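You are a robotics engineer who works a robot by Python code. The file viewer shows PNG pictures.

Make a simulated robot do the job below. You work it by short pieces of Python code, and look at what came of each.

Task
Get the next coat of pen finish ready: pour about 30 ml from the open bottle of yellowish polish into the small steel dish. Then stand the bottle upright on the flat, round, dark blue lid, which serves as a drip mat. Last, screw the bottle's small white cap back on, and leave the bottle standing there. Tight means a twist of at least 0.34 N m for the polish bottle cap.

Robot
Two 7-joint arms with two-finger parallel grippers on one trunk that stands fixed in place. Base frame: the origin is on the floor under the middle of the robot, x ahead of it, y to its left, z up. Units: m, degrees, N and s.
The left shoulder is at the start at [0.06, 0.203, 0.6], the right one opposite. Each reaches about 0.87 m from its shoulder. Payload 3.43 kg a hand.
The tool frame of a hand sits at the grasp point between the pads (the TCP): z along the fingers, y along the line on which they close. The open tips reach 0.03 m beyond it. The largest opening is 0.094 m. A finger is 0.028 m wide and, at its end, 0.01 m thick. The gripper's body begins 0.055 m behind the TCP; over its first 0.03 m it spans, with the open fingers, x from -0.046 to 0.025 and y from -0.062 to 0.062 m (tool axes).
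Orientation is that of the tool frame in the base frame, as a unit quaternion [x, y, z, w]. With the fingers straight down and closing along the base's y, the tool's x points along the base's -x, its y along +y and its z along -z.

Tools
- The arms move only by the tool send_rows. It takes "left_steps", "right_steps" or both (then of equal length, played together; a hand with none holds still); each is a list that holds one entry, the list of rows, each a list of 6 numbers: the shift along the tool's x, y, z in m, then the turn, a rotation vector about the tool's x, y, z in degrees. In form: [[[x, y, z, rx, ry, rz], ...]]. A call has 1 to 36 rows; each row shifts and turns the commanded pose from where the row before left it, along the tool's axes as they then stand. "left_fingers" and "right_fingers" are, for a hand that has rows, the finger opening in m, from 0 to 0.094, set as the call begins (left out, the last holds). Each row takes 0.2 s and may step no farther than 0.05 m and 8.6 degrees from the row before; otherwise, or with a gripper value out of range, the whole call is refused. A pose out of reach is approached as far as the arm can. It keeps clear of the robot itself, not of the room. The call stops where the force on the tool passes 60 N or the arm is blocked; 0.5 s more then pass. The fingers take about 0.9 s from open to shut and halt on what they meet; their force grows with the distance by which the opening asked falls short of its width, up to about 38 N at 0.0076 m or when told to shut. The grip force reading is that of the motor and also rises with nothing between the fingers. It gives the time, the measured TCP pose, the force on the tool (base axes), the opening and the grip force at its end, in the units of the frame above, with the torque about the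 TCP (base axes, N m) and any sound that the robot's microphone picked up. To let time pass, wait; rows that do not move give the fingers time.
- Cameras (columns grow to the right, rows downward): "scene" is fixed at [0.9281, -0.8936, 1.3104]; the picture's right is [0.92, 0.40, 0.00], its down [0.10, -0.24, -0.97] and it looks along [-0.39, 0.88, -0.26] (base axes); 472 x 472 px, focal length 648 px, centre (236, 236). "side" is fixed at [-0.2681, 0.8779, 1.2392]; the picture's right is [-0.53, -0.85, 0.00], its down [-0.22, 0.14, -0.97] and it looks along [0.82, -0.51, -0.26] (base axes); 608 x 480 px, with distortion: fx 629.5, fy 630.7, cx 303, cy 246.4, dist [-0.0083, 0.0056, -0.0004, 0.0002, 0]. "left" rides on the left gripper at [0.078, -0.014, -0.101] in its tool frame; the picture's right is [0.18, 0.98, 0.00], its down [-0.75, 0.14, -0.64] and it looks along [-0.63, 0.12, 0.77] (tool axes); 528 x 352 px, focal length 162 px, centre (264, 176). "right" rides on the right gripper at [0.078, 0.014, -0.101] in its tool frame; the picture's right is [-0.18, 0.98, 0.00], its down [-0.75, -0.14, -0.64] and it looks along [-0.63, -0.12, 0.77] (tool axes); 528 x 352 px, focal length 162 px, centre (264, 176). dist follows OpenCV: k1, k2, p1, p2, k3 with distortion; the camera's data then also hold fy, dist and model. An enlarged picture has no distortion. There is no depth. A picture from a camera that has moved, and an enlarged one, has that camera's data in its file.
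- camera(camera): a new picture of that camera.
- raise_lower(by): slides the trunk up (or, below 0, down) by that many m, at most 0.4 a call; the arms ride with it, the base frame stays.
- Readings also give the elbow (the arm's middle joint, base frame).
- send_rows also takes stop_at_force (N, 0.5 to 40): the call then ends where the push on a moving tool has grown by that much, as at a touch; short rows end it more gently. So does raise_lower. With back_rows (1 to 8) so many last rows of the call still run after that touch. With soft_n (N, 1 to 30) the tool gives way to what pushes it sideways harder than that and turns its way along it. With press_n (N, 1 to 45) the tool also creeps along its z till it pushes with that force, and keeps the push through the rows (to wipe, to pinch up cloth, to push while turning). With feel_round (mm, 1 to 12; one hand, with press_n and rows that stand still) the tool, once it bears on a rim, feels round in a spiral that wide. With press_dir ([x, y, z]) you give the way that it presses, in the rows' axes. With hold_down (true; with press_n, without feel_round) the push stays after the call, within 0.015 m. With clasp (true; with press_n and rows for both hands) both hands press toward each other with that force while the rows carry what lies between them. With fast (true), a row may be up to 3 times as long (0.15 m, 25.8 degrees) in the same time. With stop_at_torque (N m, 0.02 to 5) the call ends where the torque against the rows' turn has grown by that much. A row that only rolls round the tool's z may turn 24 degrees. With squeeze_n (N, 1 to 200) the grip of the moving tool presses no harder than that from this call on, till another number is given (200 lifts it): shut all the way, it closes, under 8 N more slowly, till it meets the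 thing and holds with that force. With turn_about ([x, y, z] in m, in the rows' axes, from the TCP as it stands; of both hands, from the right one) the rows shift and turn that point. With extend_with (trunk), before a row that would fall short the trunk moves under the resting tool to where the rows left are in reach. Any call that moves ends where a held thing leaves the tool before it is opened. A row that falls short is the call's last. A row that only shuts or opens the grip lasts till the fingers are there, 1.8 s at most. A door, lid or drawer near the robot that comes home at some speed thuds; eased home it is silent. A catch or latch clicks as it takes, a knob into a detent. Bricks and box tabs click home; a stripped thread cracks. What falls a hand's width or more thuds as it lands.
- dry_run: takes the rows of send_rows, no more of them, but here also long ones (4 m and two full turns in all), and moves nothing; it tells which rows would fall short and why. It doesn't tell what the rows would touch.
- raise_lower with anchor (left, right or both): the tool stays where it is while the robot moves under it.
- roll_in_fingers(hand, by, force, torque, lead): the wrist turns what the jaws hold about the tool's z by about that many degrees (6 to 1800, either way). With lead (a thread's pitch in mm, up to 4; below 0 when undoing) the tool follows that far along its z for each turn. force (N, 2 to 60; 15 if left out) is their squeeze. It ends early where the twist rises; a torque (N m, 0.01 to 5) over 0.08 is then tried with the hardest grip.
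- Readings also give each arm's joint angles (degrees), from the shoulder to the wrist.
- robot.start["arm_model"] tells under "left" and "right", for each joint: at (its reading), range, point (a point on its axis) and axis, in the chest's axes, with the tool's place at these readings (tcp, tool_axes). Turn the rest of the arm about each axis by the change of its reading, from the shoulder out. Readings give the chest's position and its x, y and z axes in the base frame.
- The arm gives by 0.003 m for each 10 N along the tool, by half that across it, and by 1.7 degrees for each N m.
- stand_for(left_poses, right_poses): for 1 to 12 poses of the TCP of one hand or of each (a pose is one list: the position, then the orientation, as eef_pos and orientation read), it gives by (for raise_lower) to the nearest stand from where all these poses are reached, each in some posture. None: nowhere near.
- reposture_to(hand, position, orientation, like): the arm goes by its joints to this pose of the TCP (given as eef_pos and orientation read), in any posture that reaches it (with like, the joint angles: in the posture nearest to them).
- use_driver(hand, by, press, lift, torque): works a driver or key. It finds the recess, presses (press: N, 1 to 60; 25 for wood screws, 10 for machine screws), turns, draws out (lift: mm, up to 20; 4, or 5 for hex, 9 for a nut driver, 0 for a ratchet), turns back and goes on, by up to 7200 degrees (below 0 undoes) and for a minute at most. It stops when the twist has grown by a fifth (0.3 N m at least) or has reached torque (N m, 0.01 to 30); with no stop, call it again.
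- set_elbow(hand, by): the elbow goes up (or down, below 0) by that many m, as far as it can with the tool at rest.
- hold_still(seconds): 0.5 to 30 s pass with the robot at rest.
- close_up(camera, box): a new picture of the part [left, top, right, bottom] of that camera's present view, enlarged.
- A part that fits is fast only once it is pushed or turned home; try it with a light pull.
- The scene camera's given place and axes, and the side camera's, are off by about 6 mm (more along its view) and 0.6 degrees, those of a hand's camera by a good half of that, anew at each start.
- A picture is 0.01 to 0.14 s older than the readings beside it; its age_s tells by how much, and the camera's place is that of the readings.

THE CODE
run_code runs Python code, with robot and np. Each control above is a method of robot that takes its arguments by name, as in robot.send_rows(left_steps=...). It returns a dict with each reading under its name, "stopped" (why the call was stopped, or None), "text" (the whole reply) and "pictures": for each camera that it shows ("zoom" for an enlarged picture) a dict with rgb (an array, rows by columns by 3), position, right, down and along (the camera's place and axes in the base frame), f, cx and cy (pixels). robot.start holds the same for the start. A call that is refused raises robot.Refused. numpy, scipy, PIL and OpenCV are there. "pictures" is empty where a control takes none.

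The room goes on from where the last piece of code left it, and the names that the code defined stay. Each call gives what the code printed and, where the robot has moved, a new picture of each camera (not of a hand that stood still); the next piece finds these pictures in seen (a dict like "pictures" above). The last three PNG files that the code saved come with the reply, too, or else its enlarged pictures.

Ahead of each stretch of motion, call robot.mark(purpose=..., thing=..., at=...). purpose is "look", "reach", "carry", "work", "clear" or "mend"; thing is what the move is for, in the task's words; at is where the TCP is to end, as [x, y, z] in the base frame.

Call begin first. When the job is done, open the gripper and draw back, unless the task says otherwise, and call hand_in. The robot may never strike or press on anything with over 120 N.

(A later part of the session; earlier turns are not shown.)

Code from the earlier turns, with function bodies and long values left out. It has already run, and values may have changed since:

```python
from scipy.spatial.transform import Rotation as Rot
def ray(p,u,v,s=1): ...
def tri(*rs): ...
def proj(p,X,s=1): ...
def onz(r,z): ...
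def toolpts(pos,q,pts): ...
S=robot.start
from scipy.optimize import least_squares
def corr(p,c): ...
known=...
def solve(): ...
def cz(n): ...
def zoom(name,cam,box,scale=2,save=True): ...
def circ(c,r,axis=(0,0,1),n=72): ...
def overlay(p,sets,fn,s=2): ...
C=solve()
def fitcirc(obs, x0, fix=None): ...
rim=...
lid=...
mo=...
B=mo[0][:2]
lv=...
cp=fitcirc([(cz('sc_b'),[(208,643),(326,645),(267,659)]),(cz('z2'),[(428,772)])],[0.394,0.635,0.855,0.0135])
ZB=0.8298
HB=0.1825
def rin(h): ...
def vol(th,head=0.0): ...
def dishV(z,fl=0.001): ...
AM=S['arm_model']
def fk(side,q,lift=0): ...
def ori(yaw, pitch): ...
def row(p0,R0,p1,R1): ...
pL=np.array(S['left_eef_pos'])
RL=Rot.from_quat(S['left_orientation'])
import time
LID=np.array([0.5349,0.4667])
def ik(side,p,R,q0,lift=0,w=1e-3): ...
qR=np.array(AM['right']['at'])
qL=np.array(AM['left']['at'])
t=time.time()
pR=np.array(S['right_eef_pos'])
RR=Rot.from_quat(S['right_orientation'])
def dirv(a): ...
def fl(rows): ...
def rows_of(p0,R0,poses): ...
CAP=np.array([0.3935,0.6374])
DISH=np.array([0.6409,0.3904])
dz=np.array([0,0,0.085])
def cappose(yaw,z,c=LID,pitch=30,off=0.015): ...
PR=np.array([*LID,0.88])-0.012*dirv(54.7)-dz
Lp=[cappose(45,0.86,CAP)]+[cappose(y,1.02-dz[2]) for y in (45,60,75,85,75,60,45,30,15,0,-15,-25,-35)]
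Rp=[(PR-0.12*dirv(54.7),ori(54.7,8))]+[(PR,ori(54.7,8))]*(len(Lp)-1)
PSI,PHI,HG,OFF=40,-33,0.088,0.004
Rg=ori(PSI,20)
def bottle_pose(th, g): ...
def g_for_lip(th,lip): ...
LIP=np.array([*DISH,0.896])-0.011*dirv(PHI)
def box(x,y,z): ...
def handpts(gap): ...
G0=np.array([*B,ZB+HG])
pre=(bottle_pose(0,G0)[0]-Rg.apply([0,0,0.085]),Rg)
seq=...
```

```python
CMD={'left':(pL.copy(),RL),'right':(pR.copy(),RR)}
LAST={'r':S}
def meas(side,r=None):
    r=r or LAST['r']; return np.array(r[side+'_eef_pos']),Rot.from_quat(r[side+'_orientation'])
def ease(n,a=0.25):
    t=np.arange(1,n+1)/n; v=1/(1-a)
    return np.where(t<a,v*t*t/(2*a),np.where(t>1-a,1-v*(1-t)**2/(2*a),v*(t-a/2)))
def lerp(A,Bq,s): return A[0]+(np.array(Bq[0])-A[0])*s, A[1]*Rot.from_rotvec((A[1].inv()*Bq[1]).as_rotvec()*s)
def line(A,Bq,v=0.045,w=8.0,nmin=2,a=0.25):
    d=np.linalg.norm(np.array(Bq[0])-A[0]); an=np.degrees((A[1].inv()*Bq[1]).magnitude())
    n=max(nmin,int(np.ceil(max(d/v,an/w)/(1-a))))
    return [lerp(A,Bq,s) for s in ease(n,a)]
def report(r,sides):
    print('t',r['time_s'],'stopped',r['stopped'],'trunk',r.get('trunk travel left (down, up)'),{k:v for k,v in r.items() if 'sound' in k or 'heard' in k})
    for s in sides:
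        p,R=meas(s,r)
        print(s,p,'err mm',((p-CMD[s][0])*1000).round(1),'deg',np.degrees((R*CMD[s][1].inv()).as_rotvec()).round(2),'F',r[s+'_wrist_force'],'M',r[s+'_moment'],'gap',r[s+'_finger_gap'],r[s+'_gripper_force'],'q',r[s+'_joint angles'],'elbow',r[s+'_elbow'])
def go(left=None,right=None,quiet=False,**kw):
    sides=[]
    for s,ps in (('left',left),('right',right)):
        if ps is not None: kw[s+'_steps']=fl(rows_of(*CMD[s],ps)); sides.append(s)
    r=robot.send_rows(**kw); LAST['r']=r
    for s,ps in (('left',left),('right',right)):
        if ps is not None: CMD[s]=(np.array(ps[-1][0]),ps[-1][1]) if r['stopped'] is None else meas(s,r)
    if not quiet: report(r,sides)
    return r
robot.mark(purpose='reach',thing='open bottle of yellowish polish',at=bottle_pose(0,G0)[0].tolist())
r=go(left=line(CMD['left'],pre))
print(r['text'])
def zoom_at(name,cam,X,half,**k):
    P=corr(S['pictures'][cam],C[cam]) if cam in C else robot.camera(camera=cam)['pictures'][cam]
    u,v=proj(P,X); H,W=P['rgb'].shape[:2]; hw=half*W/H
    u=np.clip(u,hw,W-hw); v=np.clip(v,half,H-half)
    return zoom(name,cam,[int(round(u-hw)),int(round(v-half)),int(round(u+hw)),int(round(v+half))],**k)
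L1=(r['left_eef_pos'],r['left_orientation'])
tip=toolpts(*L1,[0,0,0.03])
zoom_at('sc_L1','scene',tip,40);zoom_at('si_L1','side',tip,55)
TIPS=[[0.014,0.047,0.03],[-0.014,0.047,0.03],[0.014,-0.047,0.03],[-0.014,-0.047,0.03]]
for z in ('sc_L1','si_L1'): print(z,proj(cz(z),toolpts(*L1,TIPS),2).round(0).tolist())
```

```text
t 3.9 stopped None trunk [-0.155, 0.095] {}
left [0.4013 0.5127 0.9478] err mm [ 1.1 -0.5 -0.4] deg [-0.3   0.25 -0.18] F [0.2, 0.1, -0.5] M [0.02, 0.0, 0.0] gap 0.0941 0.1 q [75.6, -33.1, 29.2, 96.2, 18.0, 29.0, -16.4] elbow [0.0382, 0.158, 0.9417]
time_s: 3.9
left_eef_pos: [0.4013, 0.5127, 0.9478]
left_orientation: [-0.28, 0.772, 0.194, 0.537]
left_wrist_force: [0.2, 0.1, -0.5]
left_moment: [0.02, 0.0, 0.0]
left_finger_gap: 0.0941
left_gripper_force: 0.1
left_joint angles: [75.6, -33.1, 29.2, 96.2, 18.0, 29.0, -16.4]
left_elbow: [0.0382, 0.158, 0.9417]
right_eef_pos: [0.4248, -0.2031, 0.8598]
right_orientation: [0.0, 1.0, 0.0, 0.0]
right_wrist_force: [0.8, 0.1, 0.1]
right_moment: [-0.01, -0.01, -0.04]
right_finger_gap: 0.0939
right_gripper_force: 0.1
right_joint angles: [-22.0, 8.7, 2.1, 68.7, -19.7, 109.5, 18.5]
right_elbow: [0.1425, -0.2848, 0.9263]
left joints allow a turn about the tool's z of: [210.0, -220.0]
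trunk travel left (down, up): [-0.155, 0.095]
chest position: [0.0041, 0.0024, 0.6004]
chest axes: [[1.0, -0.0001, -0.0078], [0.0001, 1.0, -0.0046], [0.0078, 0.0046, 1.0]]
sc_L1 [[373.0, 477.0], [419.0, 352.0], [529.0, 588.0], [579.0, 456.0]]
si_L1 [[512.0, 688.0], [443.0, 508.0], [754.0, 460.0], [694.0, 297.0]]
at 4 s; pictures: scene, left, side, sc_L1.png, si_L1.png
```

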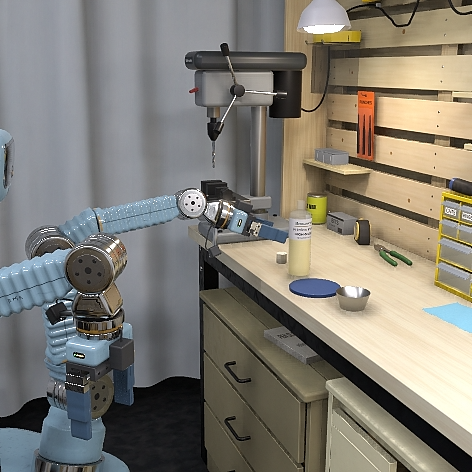

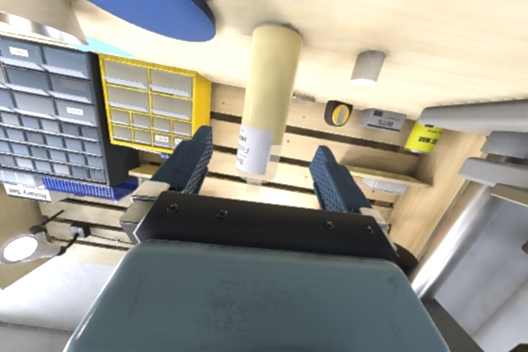

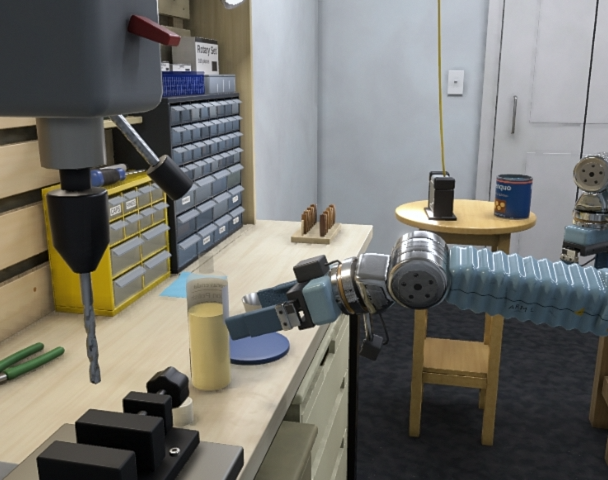

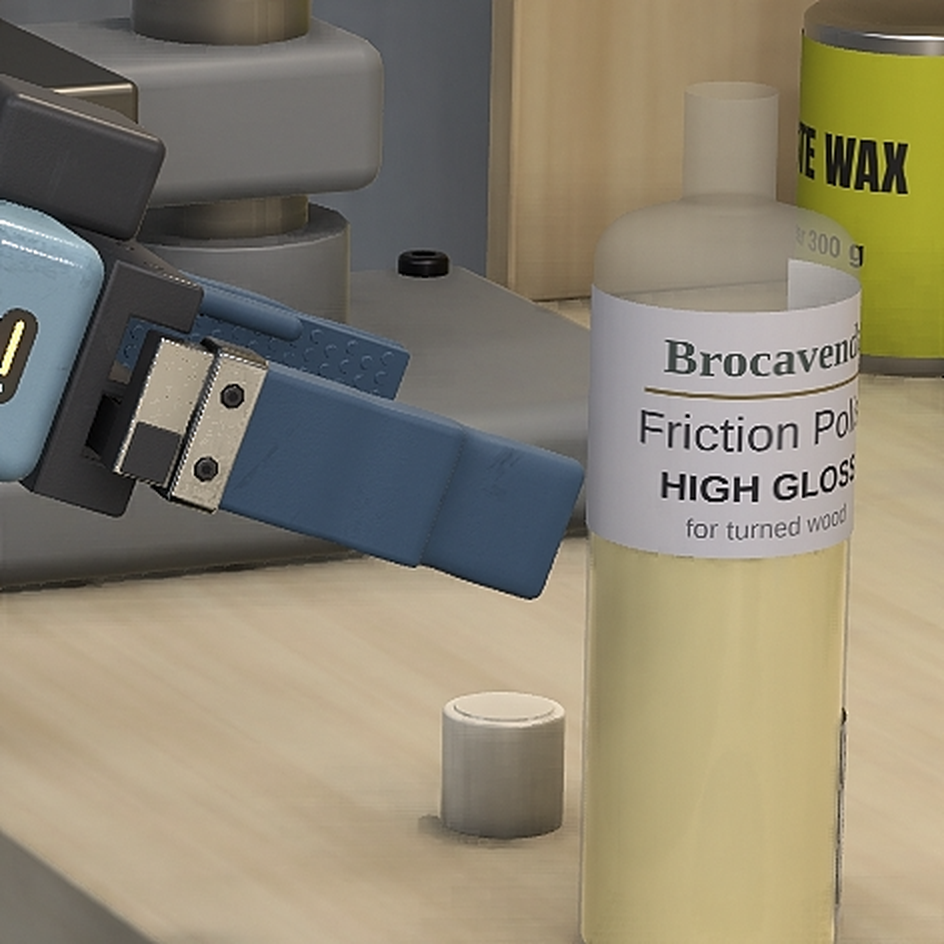

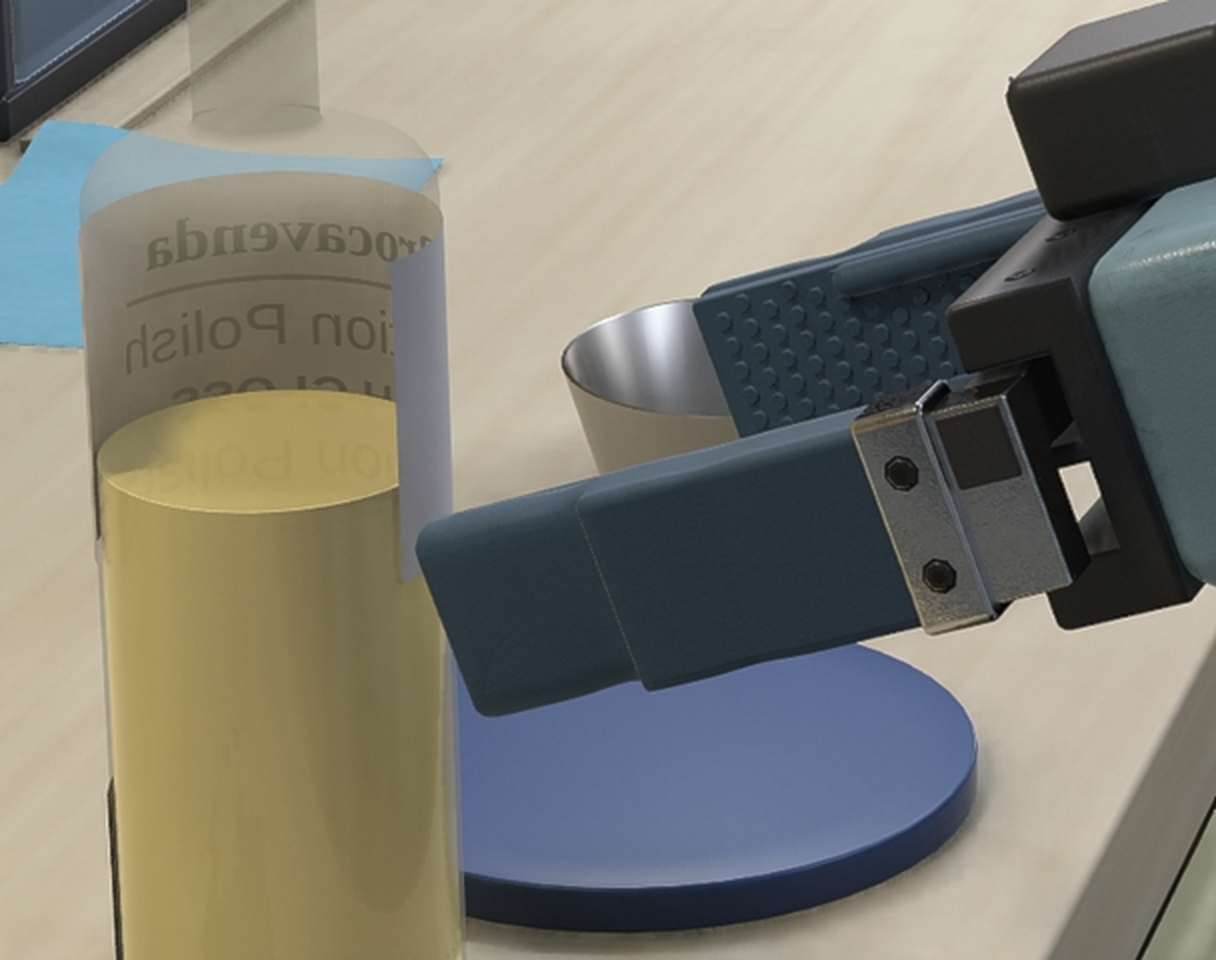

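```python
known+=[('si_L1',toolpts(*L1,[-0.014,-0.047,0.03]),(692,301)),('sc_L1',toolpts(*L1,[-0.014,0.047,0.03]),(411,355))]*2
C=solve()
def refit():
    global rim,lid,mo,B,LID,DISH,lv,cp
    rim=fitcirc([(cz('sc_dish'),[(149,322),(420,233),(804,363),(540,450),(300,420),(700,281)]),(cz('si_dish'),[(207,352),(630,206),(1005,332),(600,478),(350,456),(900,432)])],[0.641,0.39,0.863,0.036]);print('rim',rim)
    lid=fitcirc([(cz('sc_d'),[(33,318),(270,238),(500,277),(330,418),(150,394)]),(cz('si_b'),[(920,518),(1144,615),(880,724),(780,533),(1080,683)])],[0.535,0.467,0.836,0.06]);print('lid',lid)
    mo=fitcirc([(cz('sc_b'),[(440,52),(528,54),(484,43)]),(cz('si_top'),[(486,88),(676,77),(590,57),(570,109)])],[0.464,0.567,1.012,0.0095]);print('mouth',mo)
    B=mo[0][:2];LID=lid[0][:2];DISH=rim[0][:2]
    lv=fitcirc([(cz('si_top'),[(357,795),(650,688),(570,869),(790,832),(790,708)])],[0.464,0.567,0.94,0.026],{0:B[0],1:B[1]});print('level',lv)
    cp=fitcirc([(cz('sc_b'),[(208,643),(326,645),(267,659)]),(cz('z2'),[(428,772)])],[0.394,0.635,0.855,0.0135]);print('cap',cp)
refit()
p=zoom('l_cap','left',[228,10,408,130],save=False)
overlay(p,[circ([*B,z],0.027,n=36) for z in (0.833,0.88)]+[circ([*cp[0][:2],z],0.0136,n=24) for z in (0.83,0.855)],'o1.png')
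zoom('si_cap','side',[150,375,220,430])
zoom('sc_cap','scene',[264,240,300,276])
```

```text
res [ 0.9 -0.4  1.2  1.5  0.3 -0.1  0.2 -0.3 -0.5  0.5  0.2 -0.2 -1.   0.2 -0.6  0.3  0.6  0.2 -0.6  0.  -0.2  0.2  0.8 -0.3  0.1  0.5 -0.1 -0.6  0.2  0.2  0.7
 -0.5  0.2  0.2  0.7 -0.5  0.1 -0.1  0.1  0.1 -0.   0.  -0.  -0.  -0.5  0.5 -0.5 -0.5  0.2 -0.3  0.2  0.3]
mouth [0.4658 0.566  1.0127] [0.001  0.0011 0.0007]
bottom [0.4654 0.5669 0.8311] [0.0008 0.001  0.0007]
lid [0.5366 0.4661 0.8365] [0.0009 0.0012 0.0007]
rim [0.6426 0.3896 0.8633] [0.001  0.0016 0.0009]
rim (array([0.6425, 0.3895, 0.8636, 0.0359]), array([-2.1, -1. ,  1.2, -2. , -1.1,  4.1, -1.5, -2.7,  2.3,  3.6, -0.7, -0.6]))
lid (array([0.5362, 0.4661, 0.8374, 0.0582]), array([-2.5, -2. ,  4.4, -1.2, -0.7, -1.2,  3. , -0.4, -2.7,  1.5]))
mouth (array([0.4656, 0.5662, 1.0129, 0.0096]), array([ 1. ,  0.2,  0.1, -0. , -0.3,  0. , -0.5]))
level (array([0.4656, 0.5662, 0.937 , 0.0264]), array([-0.5, -1. ,  0. ,  0.4,  1.5]))
cap (array([0.3946, 0.6371, 0.8552, 0.0136]), array([ 0., -0.,  0.,  0.]))
at 4 s; pictures: o1.png, si_cap.png, sc_cap.png
```

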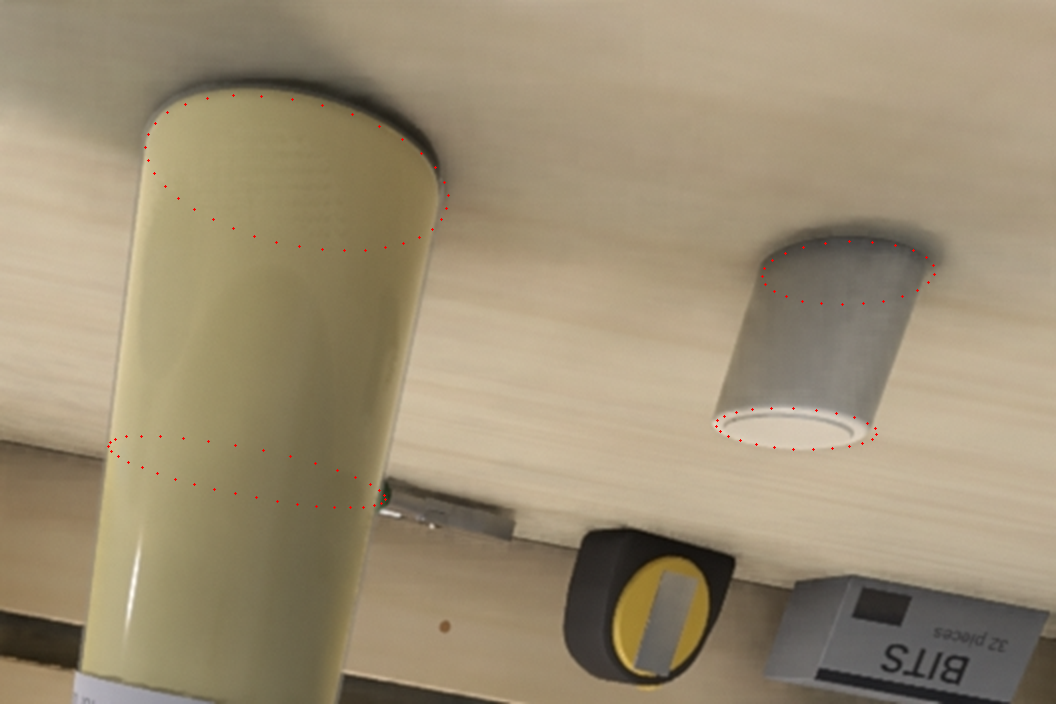

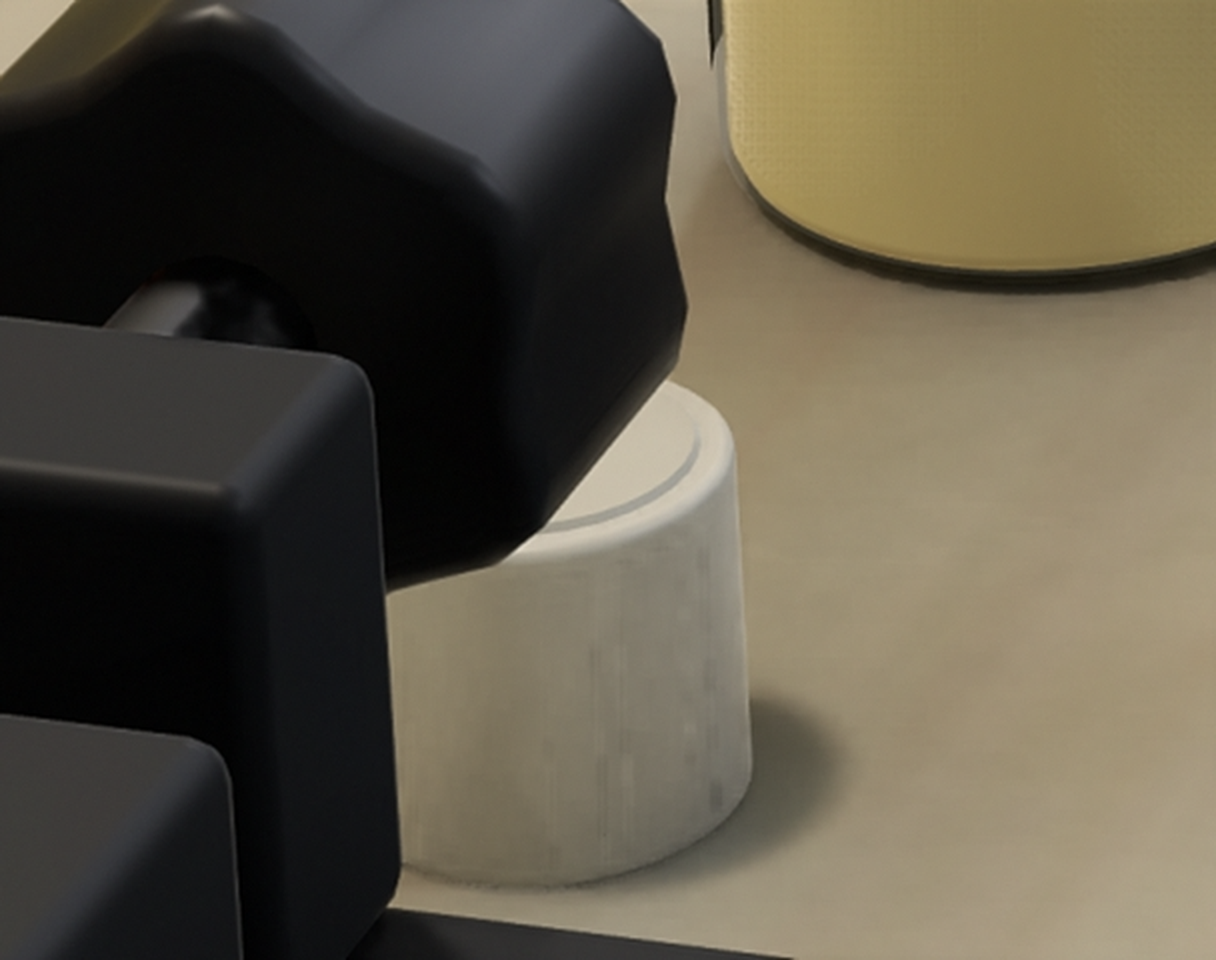

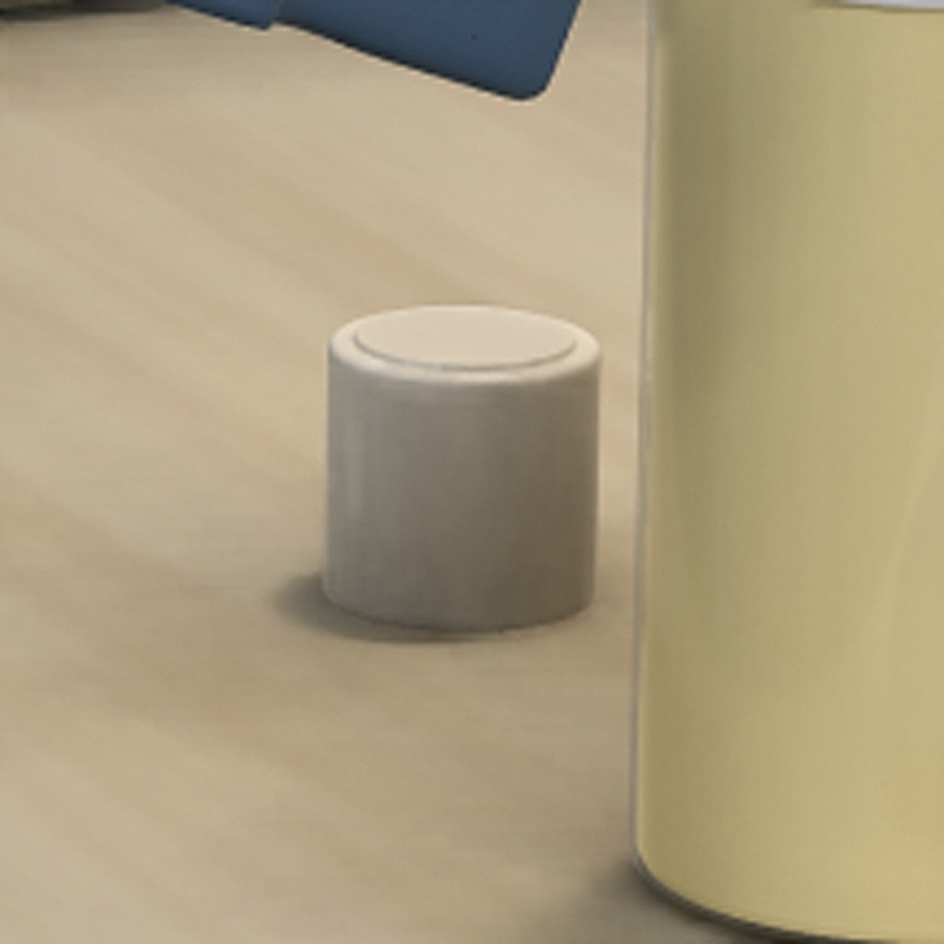

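```python
ZB=0.8301; CAP=cp[0][:2].copy()
G0=np.array([0.4655,0.5664,ZB+HG])
gp=bottle_pose(0,G0)
robot.mark(purpose='reach',thing='open bottle of yellowish polish',at=gp[0].tolist())
r=go(left=line(CMD['left'],gp,v=0.025))
r=go(left=[gp]*3,left_fingers=0.0,squeeze_n=25)
print(r['text'])
p=zoom('sc_g','scene',[258,196,342,280],save=False);p=zoom('si_g','side',[118,250,298,396],save=False)
prof=[(0.003,0.027),(0.07,0.027),(0.1425,0.027),(0.1595,0.0096),(HB,0.0096)]
overlay(cz('sc_g'),[circ([*B,ZB+z],r_,n=36) for z,r_ in prof],'o1.png')
overlay(cz('si_g'),[circ([*B,ZB+z],r_,n=36) for z,r_ in prof],'o2.png')
```

```text
t 5.3 stopped None trunk [-0.155, 0.095] {}
left [0.4631 0.5615 0.92  ] err mm [ 0.5 -2.5  0.5] deg [-0.3  -0.02 -0.25] F [-0.1, -0.3, -0.5] M [0.0, -0.03, 0.01] gap 0.0941 0.1 q [88.1, -22.5, 43.7, 89.9, 12.8, 22.3, -12.0] elbow [0.0848, 0.2121, 0.944]
t 7.5 stopped None trunk [-0.155, 0.095] {}
left [0.4633 0.5614 0.9204] err mm [ 0.7 -2.6  0.9] deg [-0.08 -0.18  0.15] F [-1.1, -0.8, 2.0] M [-0.01, -0.07, -0.03] gap 0.0572 20.4 q [88.2, -22.5, 43.9, 89.9, 12.7, 22.2, -11.8] elbow [0.0848, 0.2121, 0.944]
time_s: 7.5
left_eef_pos: [0.4633, 0.5614, 0.9204]
left_orientation: [-0.282, 0.769, 0.196, 0.54]
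left_wrist_force: [-1.1, -0.8, 2.0]
left_mean force: [-0.16, 0.25, 1.01]
left_moment: [-0.01, -0.07, -0.03]
left_finger_gap: 0.0572
left_gripper_force: 20.4
left_joint angles: [88.2, -22.5, 43.9, 89.9, 12.7, 22.2, -11.8]
left_elbow: [0.0848, 0.2121, 0.944]
right_eef_pos: [0.4248, -0.203, 0.8598]
right_orientation: [0.0, 1.0, 0.0, 0.0]
right_wrist_force: [-0.2, -0.3, -0.2]
right_mean force: [0.02, 0.01, 0.19]
right_moment: [-0.03, 0.0, 0.02]
right_finger_gap: 0.0939
right_gripper_force: 0.1
right_joint angles: [-22.0, 8.7, 2.1, 68.7, -19.7, 109.5, 18.5]
right_elbow: [0.1425, -0.2848, 0.9263]
left joints allow a turn about the tool's z of: [200.0, -220.0]
trunk travel left (down, up): [-0.155, 0.095]
chest position: [0.0042, 0.0025, 0.6004]
chest axes: [[1.0, -0.0001, -0.0079], [0.0001, 1.0, -0.0048], [0.0079, 0.0048, 1.0]]
at 8 s; pictures: scene, left, side, o1.png, o2.png
```

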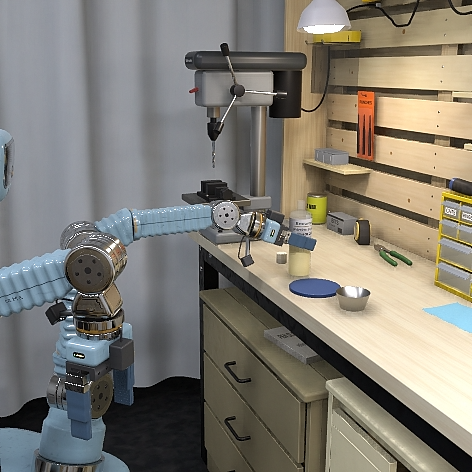

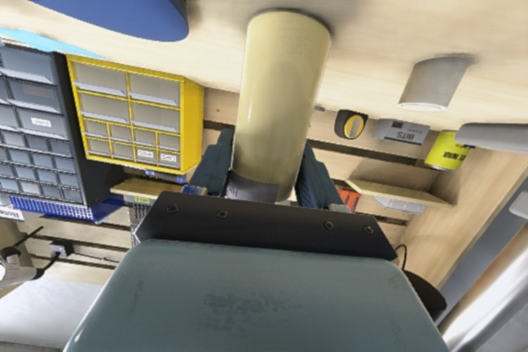

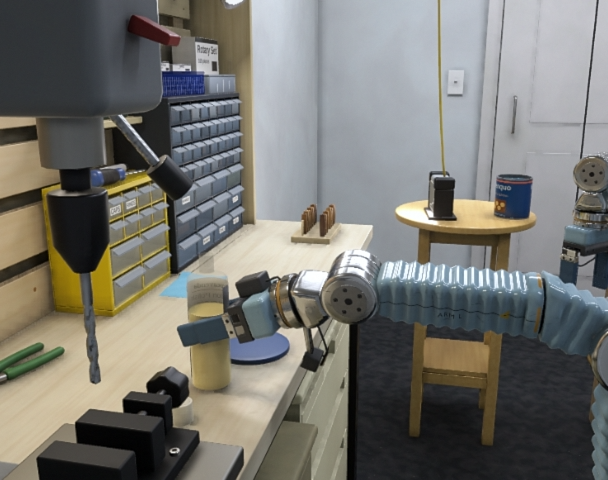

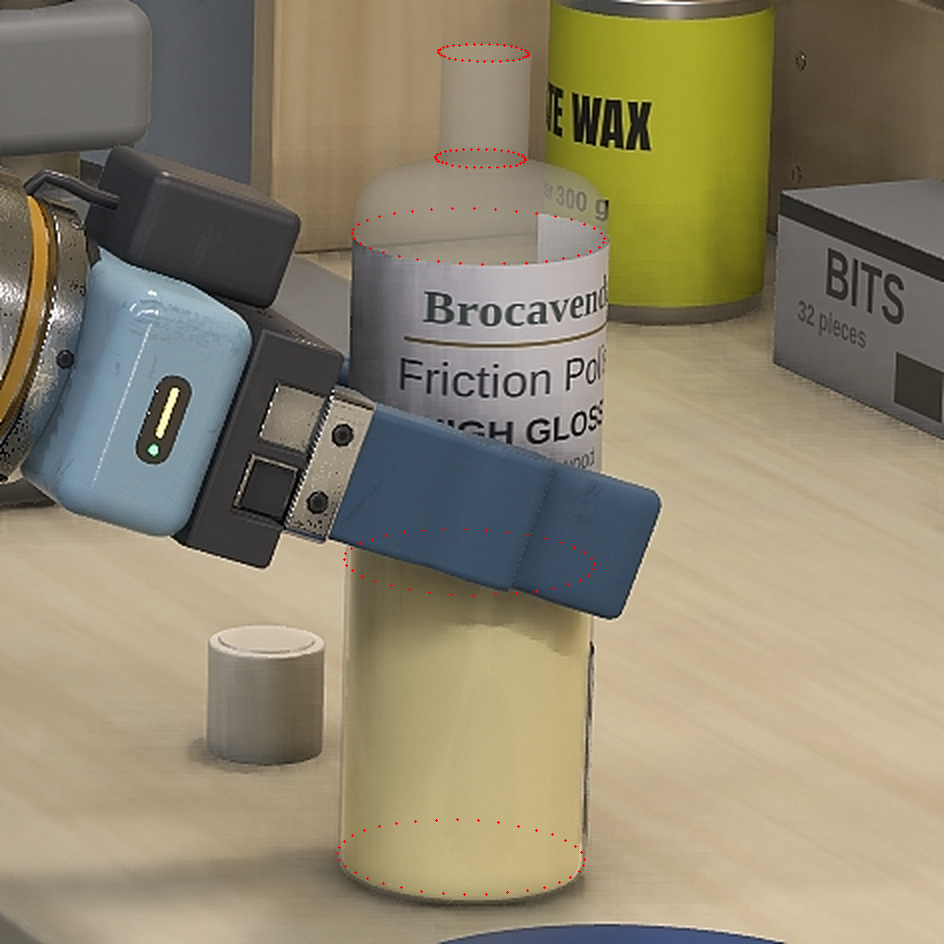

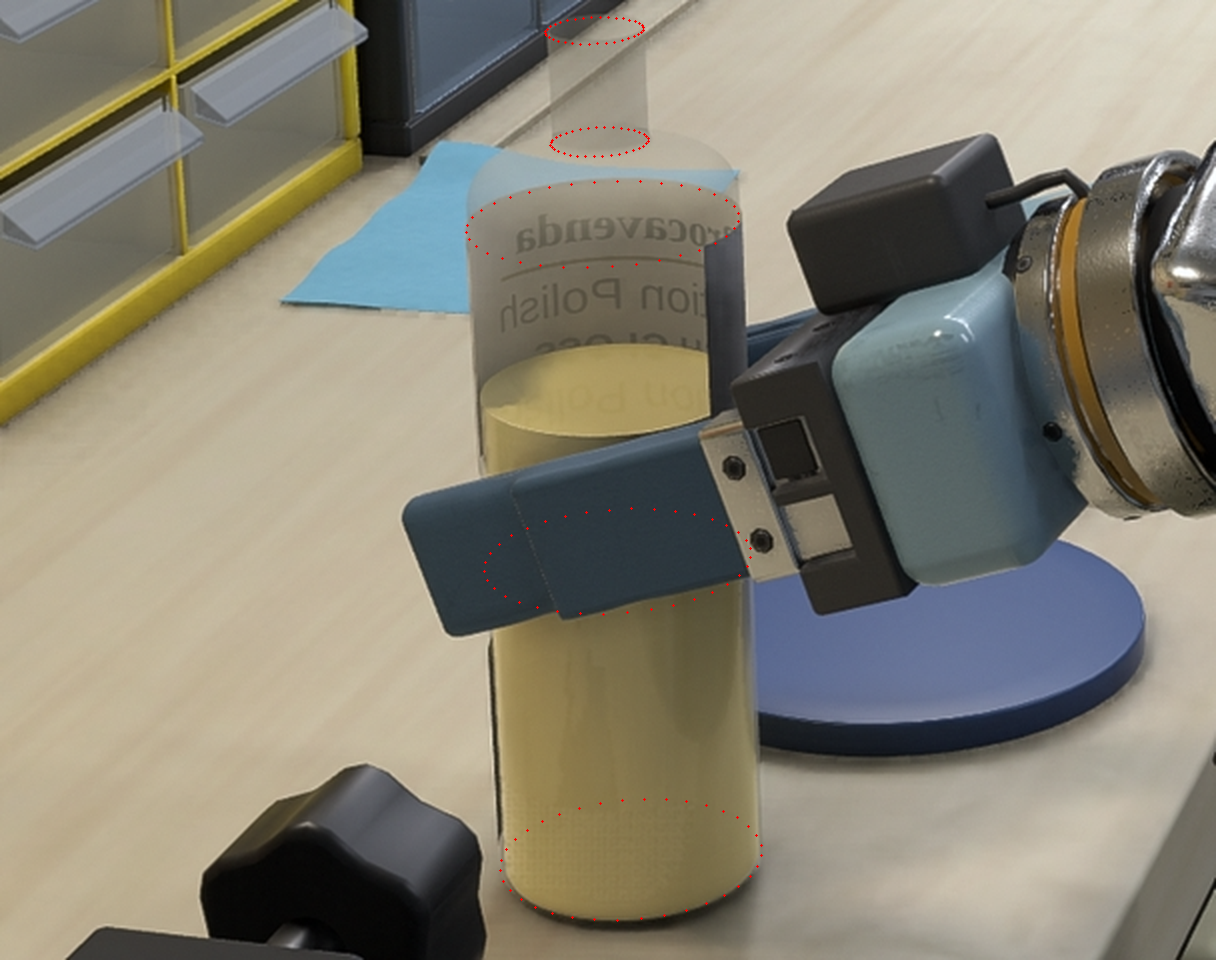

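```python
pm,Rm=meas('left')
Bn=B+[0.0001,-0.0012]
gT=Rm.inv().apply(np.array([*Bn,ZB+HG])-pm); Rg=Rm; print('grip point in tool',gT)
def bottle_pose(th,g):
    R=Rot.from_rotvec(np.radians(th)*dirv(PHI+90))*Rg
    return np.array(g)-R.apply(gT),R
aT=Rg.inv().apply([0,0,1])
def bottle_state(pose=None):
    p,R=pose or meas('left'); a=R.apply(aT); return p+R.apply(gT),a,np.degrees(np.arccos(a[2]))
def lowest(pose):
    g,a,th=bottle_state(pose)
    Bp=np.vstack([circ(g+a*(h-HG),rin(h)+0.0008,a,36) for h in np.linspace(0.001,HB,60)])
    H=np.vstack([pose[0]+pose[1].apply(v) for v in handpts(0.057).values()])
    return round(th,1),Bp[:,2].min().round(3),H[:,2].min().round(3),np.linalg.norm(Bp[:,None]-circ([*DISH,0.8636],0.036),axis=2).min().round(3)
def sm(x): x=np.clip(x,0,1); return x*x*(3-2*x)
LIP=np.array([*DISH,0.897])-0.011*dirv(PHI)
g0=bottle_state(CMD['left'])[0]; g1=g_for_lip(72,LIP); g1[2]=0.908
N=22; path=[]
for s in np.arange(1,N+1)/N:
    th=72*sm((s-0.2)/0.8); g=g0+(g1-g0)*sm((s-0.08)/0.7)
    g[2]=g0[2]+0.036*sm(s/0.25)+(g1[2]-g0[2]-0.036)*sm((s-0.45)/0.55)
    path.append(bottle_pose(th,g))
print([tuple(float(v) for v in lowest(p)) for p in path])
robot.mark(purpose='carry',thing='bottle of polish, to the small steel dish',at=path[-1][0].tolist())
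r=go(left=path)
r=robot.hold_still(seconds=2);LAST['r']=r;print(r['left_mean force'],r['left_moment'],r['right_mean force'])
g,a,th=bottle_state();print(g,a,th)
def show_bottle(tag):
    g,a,th=bottle_state()
    sets=[circ(g+a*(h-HG),r_,a,36) for h,r_ in prof]
    zoom_at('sc_'+tag,'scene',g+a*0.025,50,save=False);zoom_at('si_'+tag,'side',g,60,save=False)
    overlay(cz('sc_'+tag),sets,'o1.png');overlay(cz('si_'+tag),sets,'o2.png')
show_bottle('t')
```

```text
grip point in tool [0.0008 0.0012 0.0046]
[(0.0, 0.833, 0.849, 0.189), (0.0, 0.841, 0.857, 0.188), (0.0, 0.851, 0.866, 0.186), (0.0, 0.86, 0.875, 0.18), (0.2, 0.865, 0.881, 0.172), (1.7, 0.865, 0.882, 0.163), (4.2, 0.865, 0.882, 0.154), (7.8, 0.864, 0.882, 0.145), (12.2, 0.863, 0.883, 0.136), (17.2, 0.863, 0.884, 0.126), (22.8, 0.862, 0.885, 0.117), (28.7, 0.861, 0.885, 0.107), (34.8, 0.86, 0.885, 0.097), (40.9, 0.859, 0.885, 0.087), (46.9, 0.858, 0.885, 0.077), (52.6, 0.858, 0.881, 0.069), (57.9, 0.857, 0.875, 0.061), (62.5, 0.857, 0.869, 0.054), (66.4, 0.857, 0.865, 0.047), (69.4, 0.857, 0.861, 0.042), (71.3, 0.856, 0.859, 0.038), (72.0, 0.856, 0.858, 0.036)]
t 12.2 stopped None trunk [-0.155, 0.095] {}
left [0.5559 0.4409 0.9089] err mm [ 1.  -0.4  0.2] deg [-0.19  0.09  0.07] F [0.9, 0.7, -2.9] M [-0.07, -0.02, 0.0] gap 0.0573 19.9 q [123.1, -48.4, 74.8, 70.7, -13.8, 51.0, -26.7] elbow [0.2268, 0.1032, 0.8873]
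[-0.14, 0.07, -2.19] [-0.02, -0.06, 0.05] [-0.13, 0.03, 0.06]
[0.5564 0.4456 0.9082] [ 0.7982 -0.5154  0.3118] 71.8304129322215
at 14 s; pictures: scene, left, side, o1.png, o2.png
```

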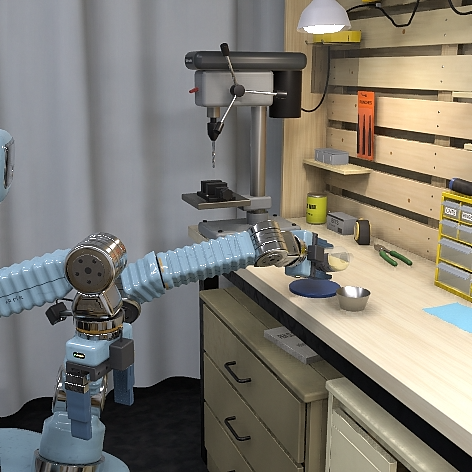

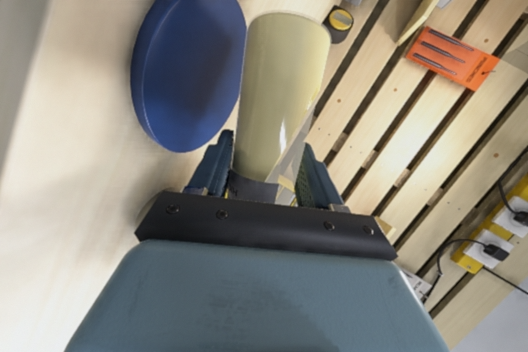

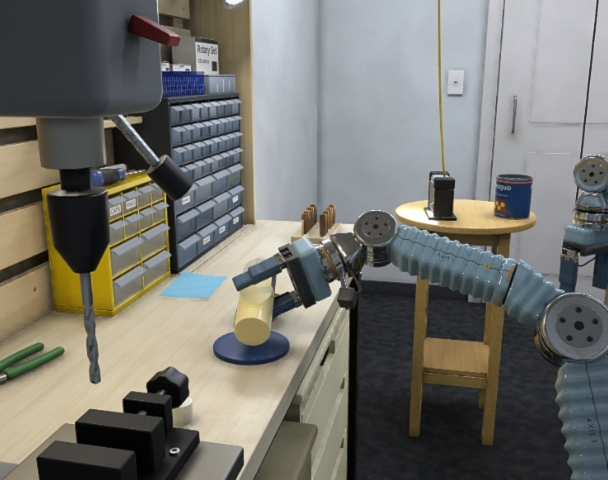

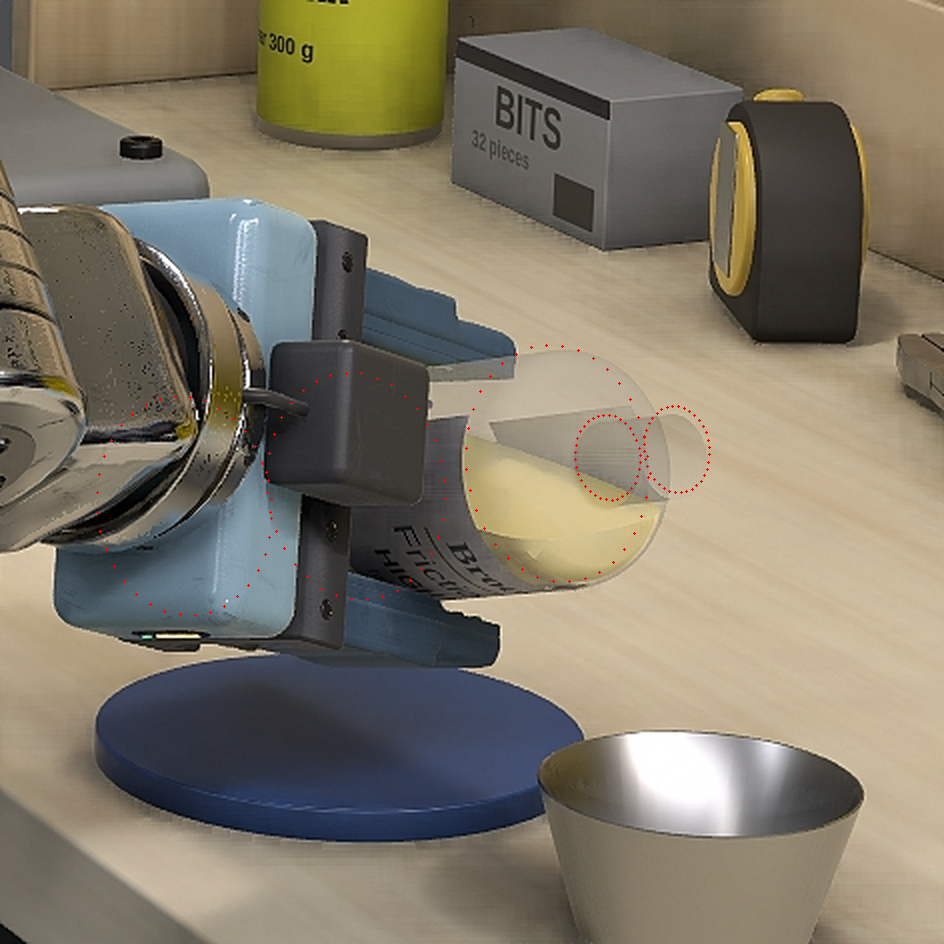

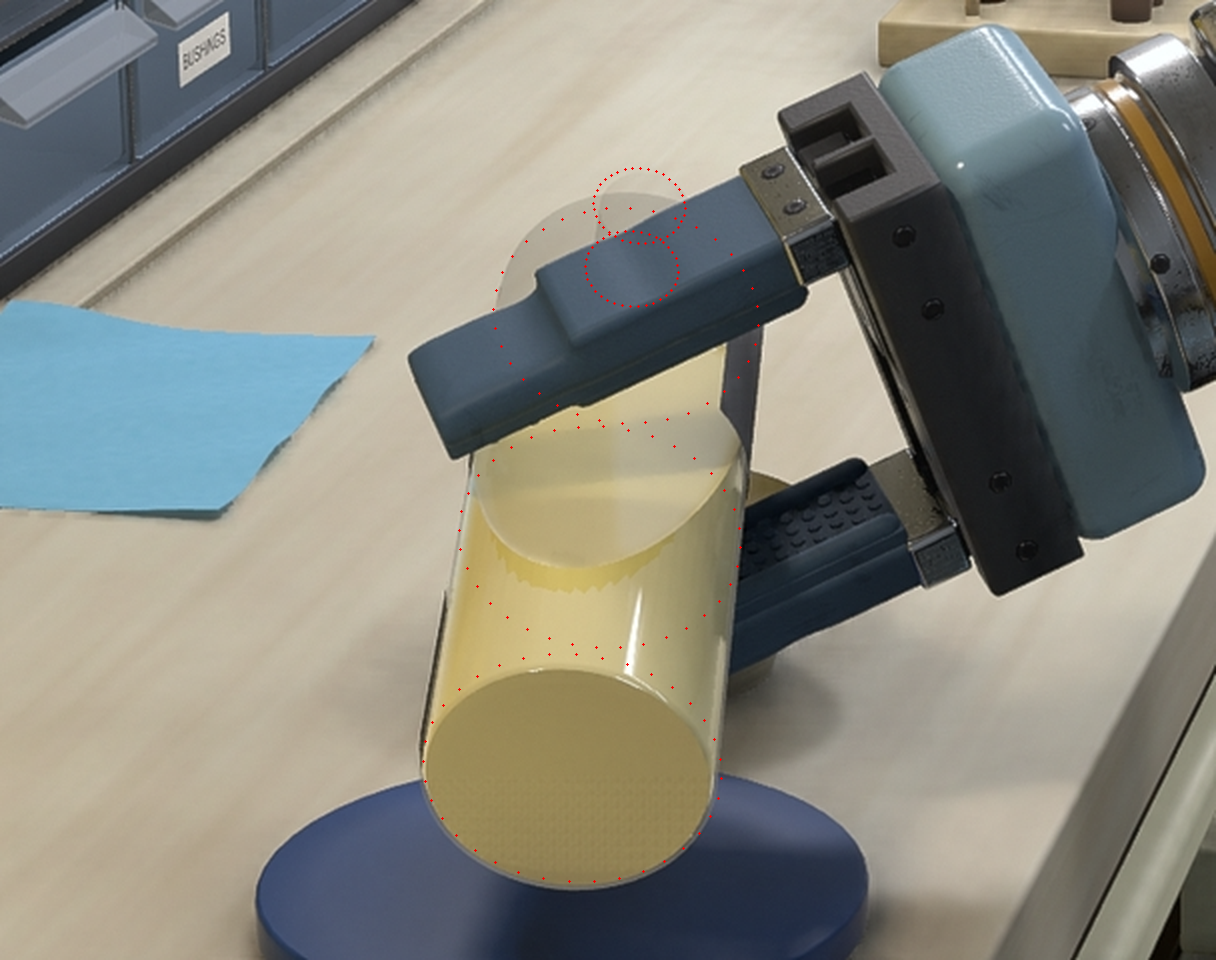

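```python
def pourpose(th): return bottle_pose(th,g_for_lip(th,LIP))
path=line(CMD['left'],pourpose(80),nmin=9)
print(robot.dry_run(left_steps=fl(rows_of(*CMD['left'],path+[pourpose(84),pourpose(89),pourpose(78)])))['text'],lowest(path[-1]),lowest(path[4]))
robot.mark(purpose='work',thing='pour polish into the small steel dish',at=pourpose(83)[0].tolist())
r=go(left=path)
r=robot.hold_still(seconds=2);LAST['r']=r;print(r['left_mean force'],r['left_moment'],r['right_mean force'])
g,a,th=bottle_state();print(g,a,th)
zoom('sc_p','scene',[316,244,388,316])
```

```text
every row is in reach (np.float64(80.0), np.float64(0.849), np.float64(0.842), np.float64(0.013)) (np.float64(76.6), np.float64(0.852), np.float64(0.848), np.float64(0.023))
t 16.7 stopped None trunk [-0.155, 0.095] {}
left [0.5551 0.441  0.8908] err mm [ 1.7 -1.3  0.3] deg [ 0.07 -0.14  0.15] F [-0.4, 0.7, -2.1] M [-0.03, -0.04, 0.01] gap 0.0573 20.8 q [122.9, -51.5, 74.4, 75.2, -16.9, 48.3, -28.8] elbow [0.2327, 0.0874, 0.8758]
[-0.17, -0.34, -2.34] [-0.06, -0.03, 0.01] [0.05, -0.16, -0.02]
[0.5556 0.4458 0.8904] [ 0.8269 -0.5345  0.1749] 79.92483914901258
at 19 s; pictures: scene, left, side, sc_p.png
```

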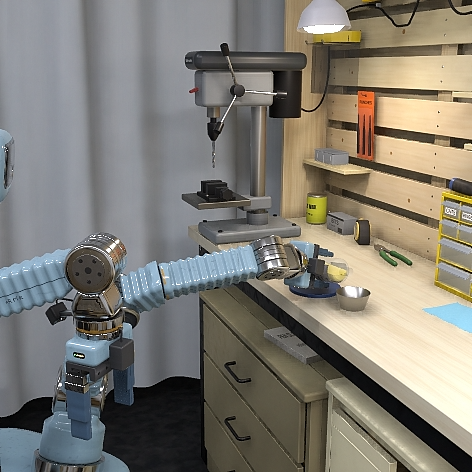

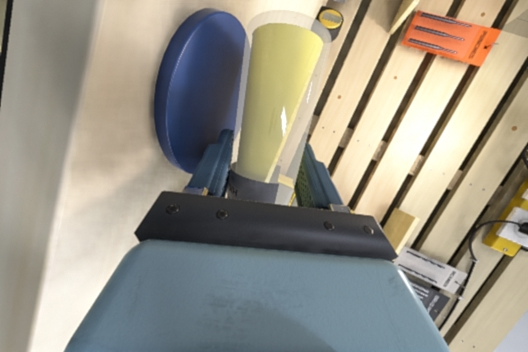

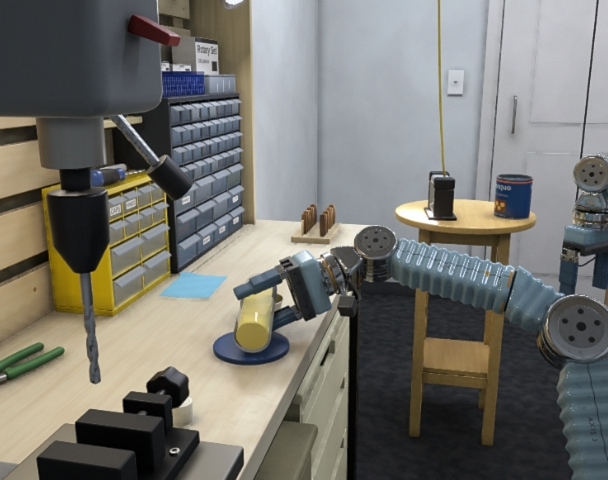

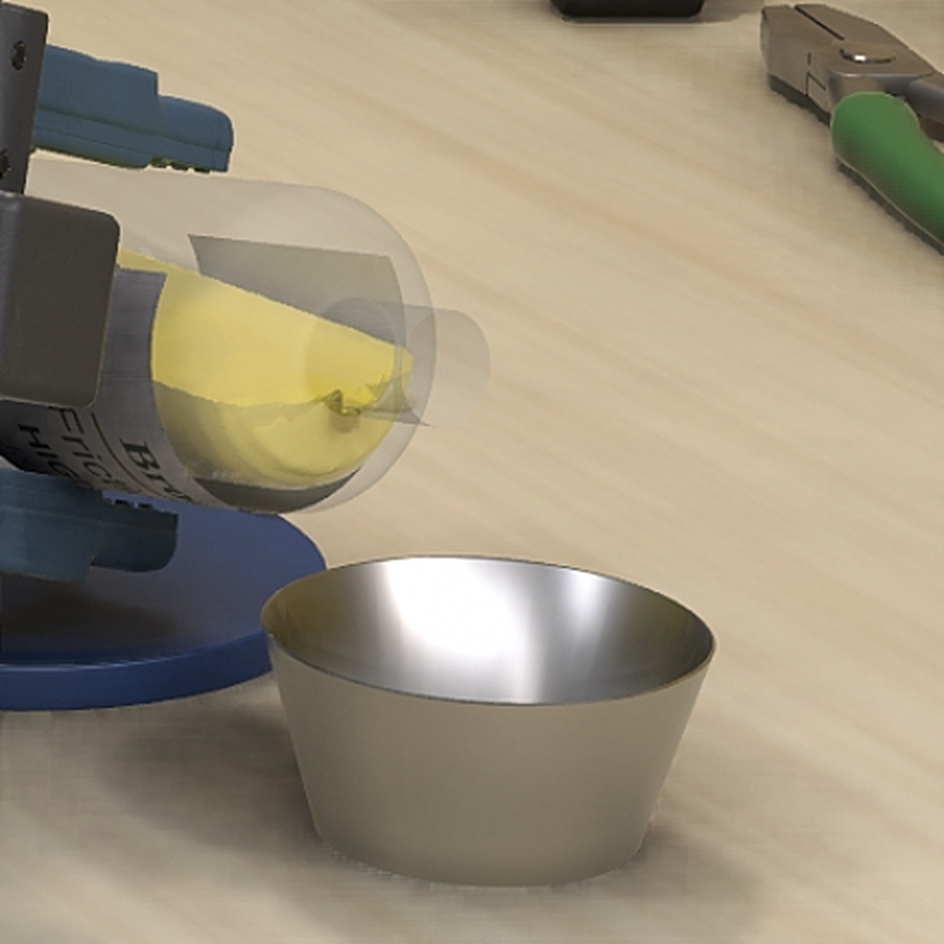

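```python
zoom_at('si_p','side',g,55)
zoom('l_p','left',[130,0,430,200])
zoom('sc_p2','scene',[316,250,364,298])
```

```text
at 19 s; pictures: si_p.png, l_p.png, sc_p2.png
```

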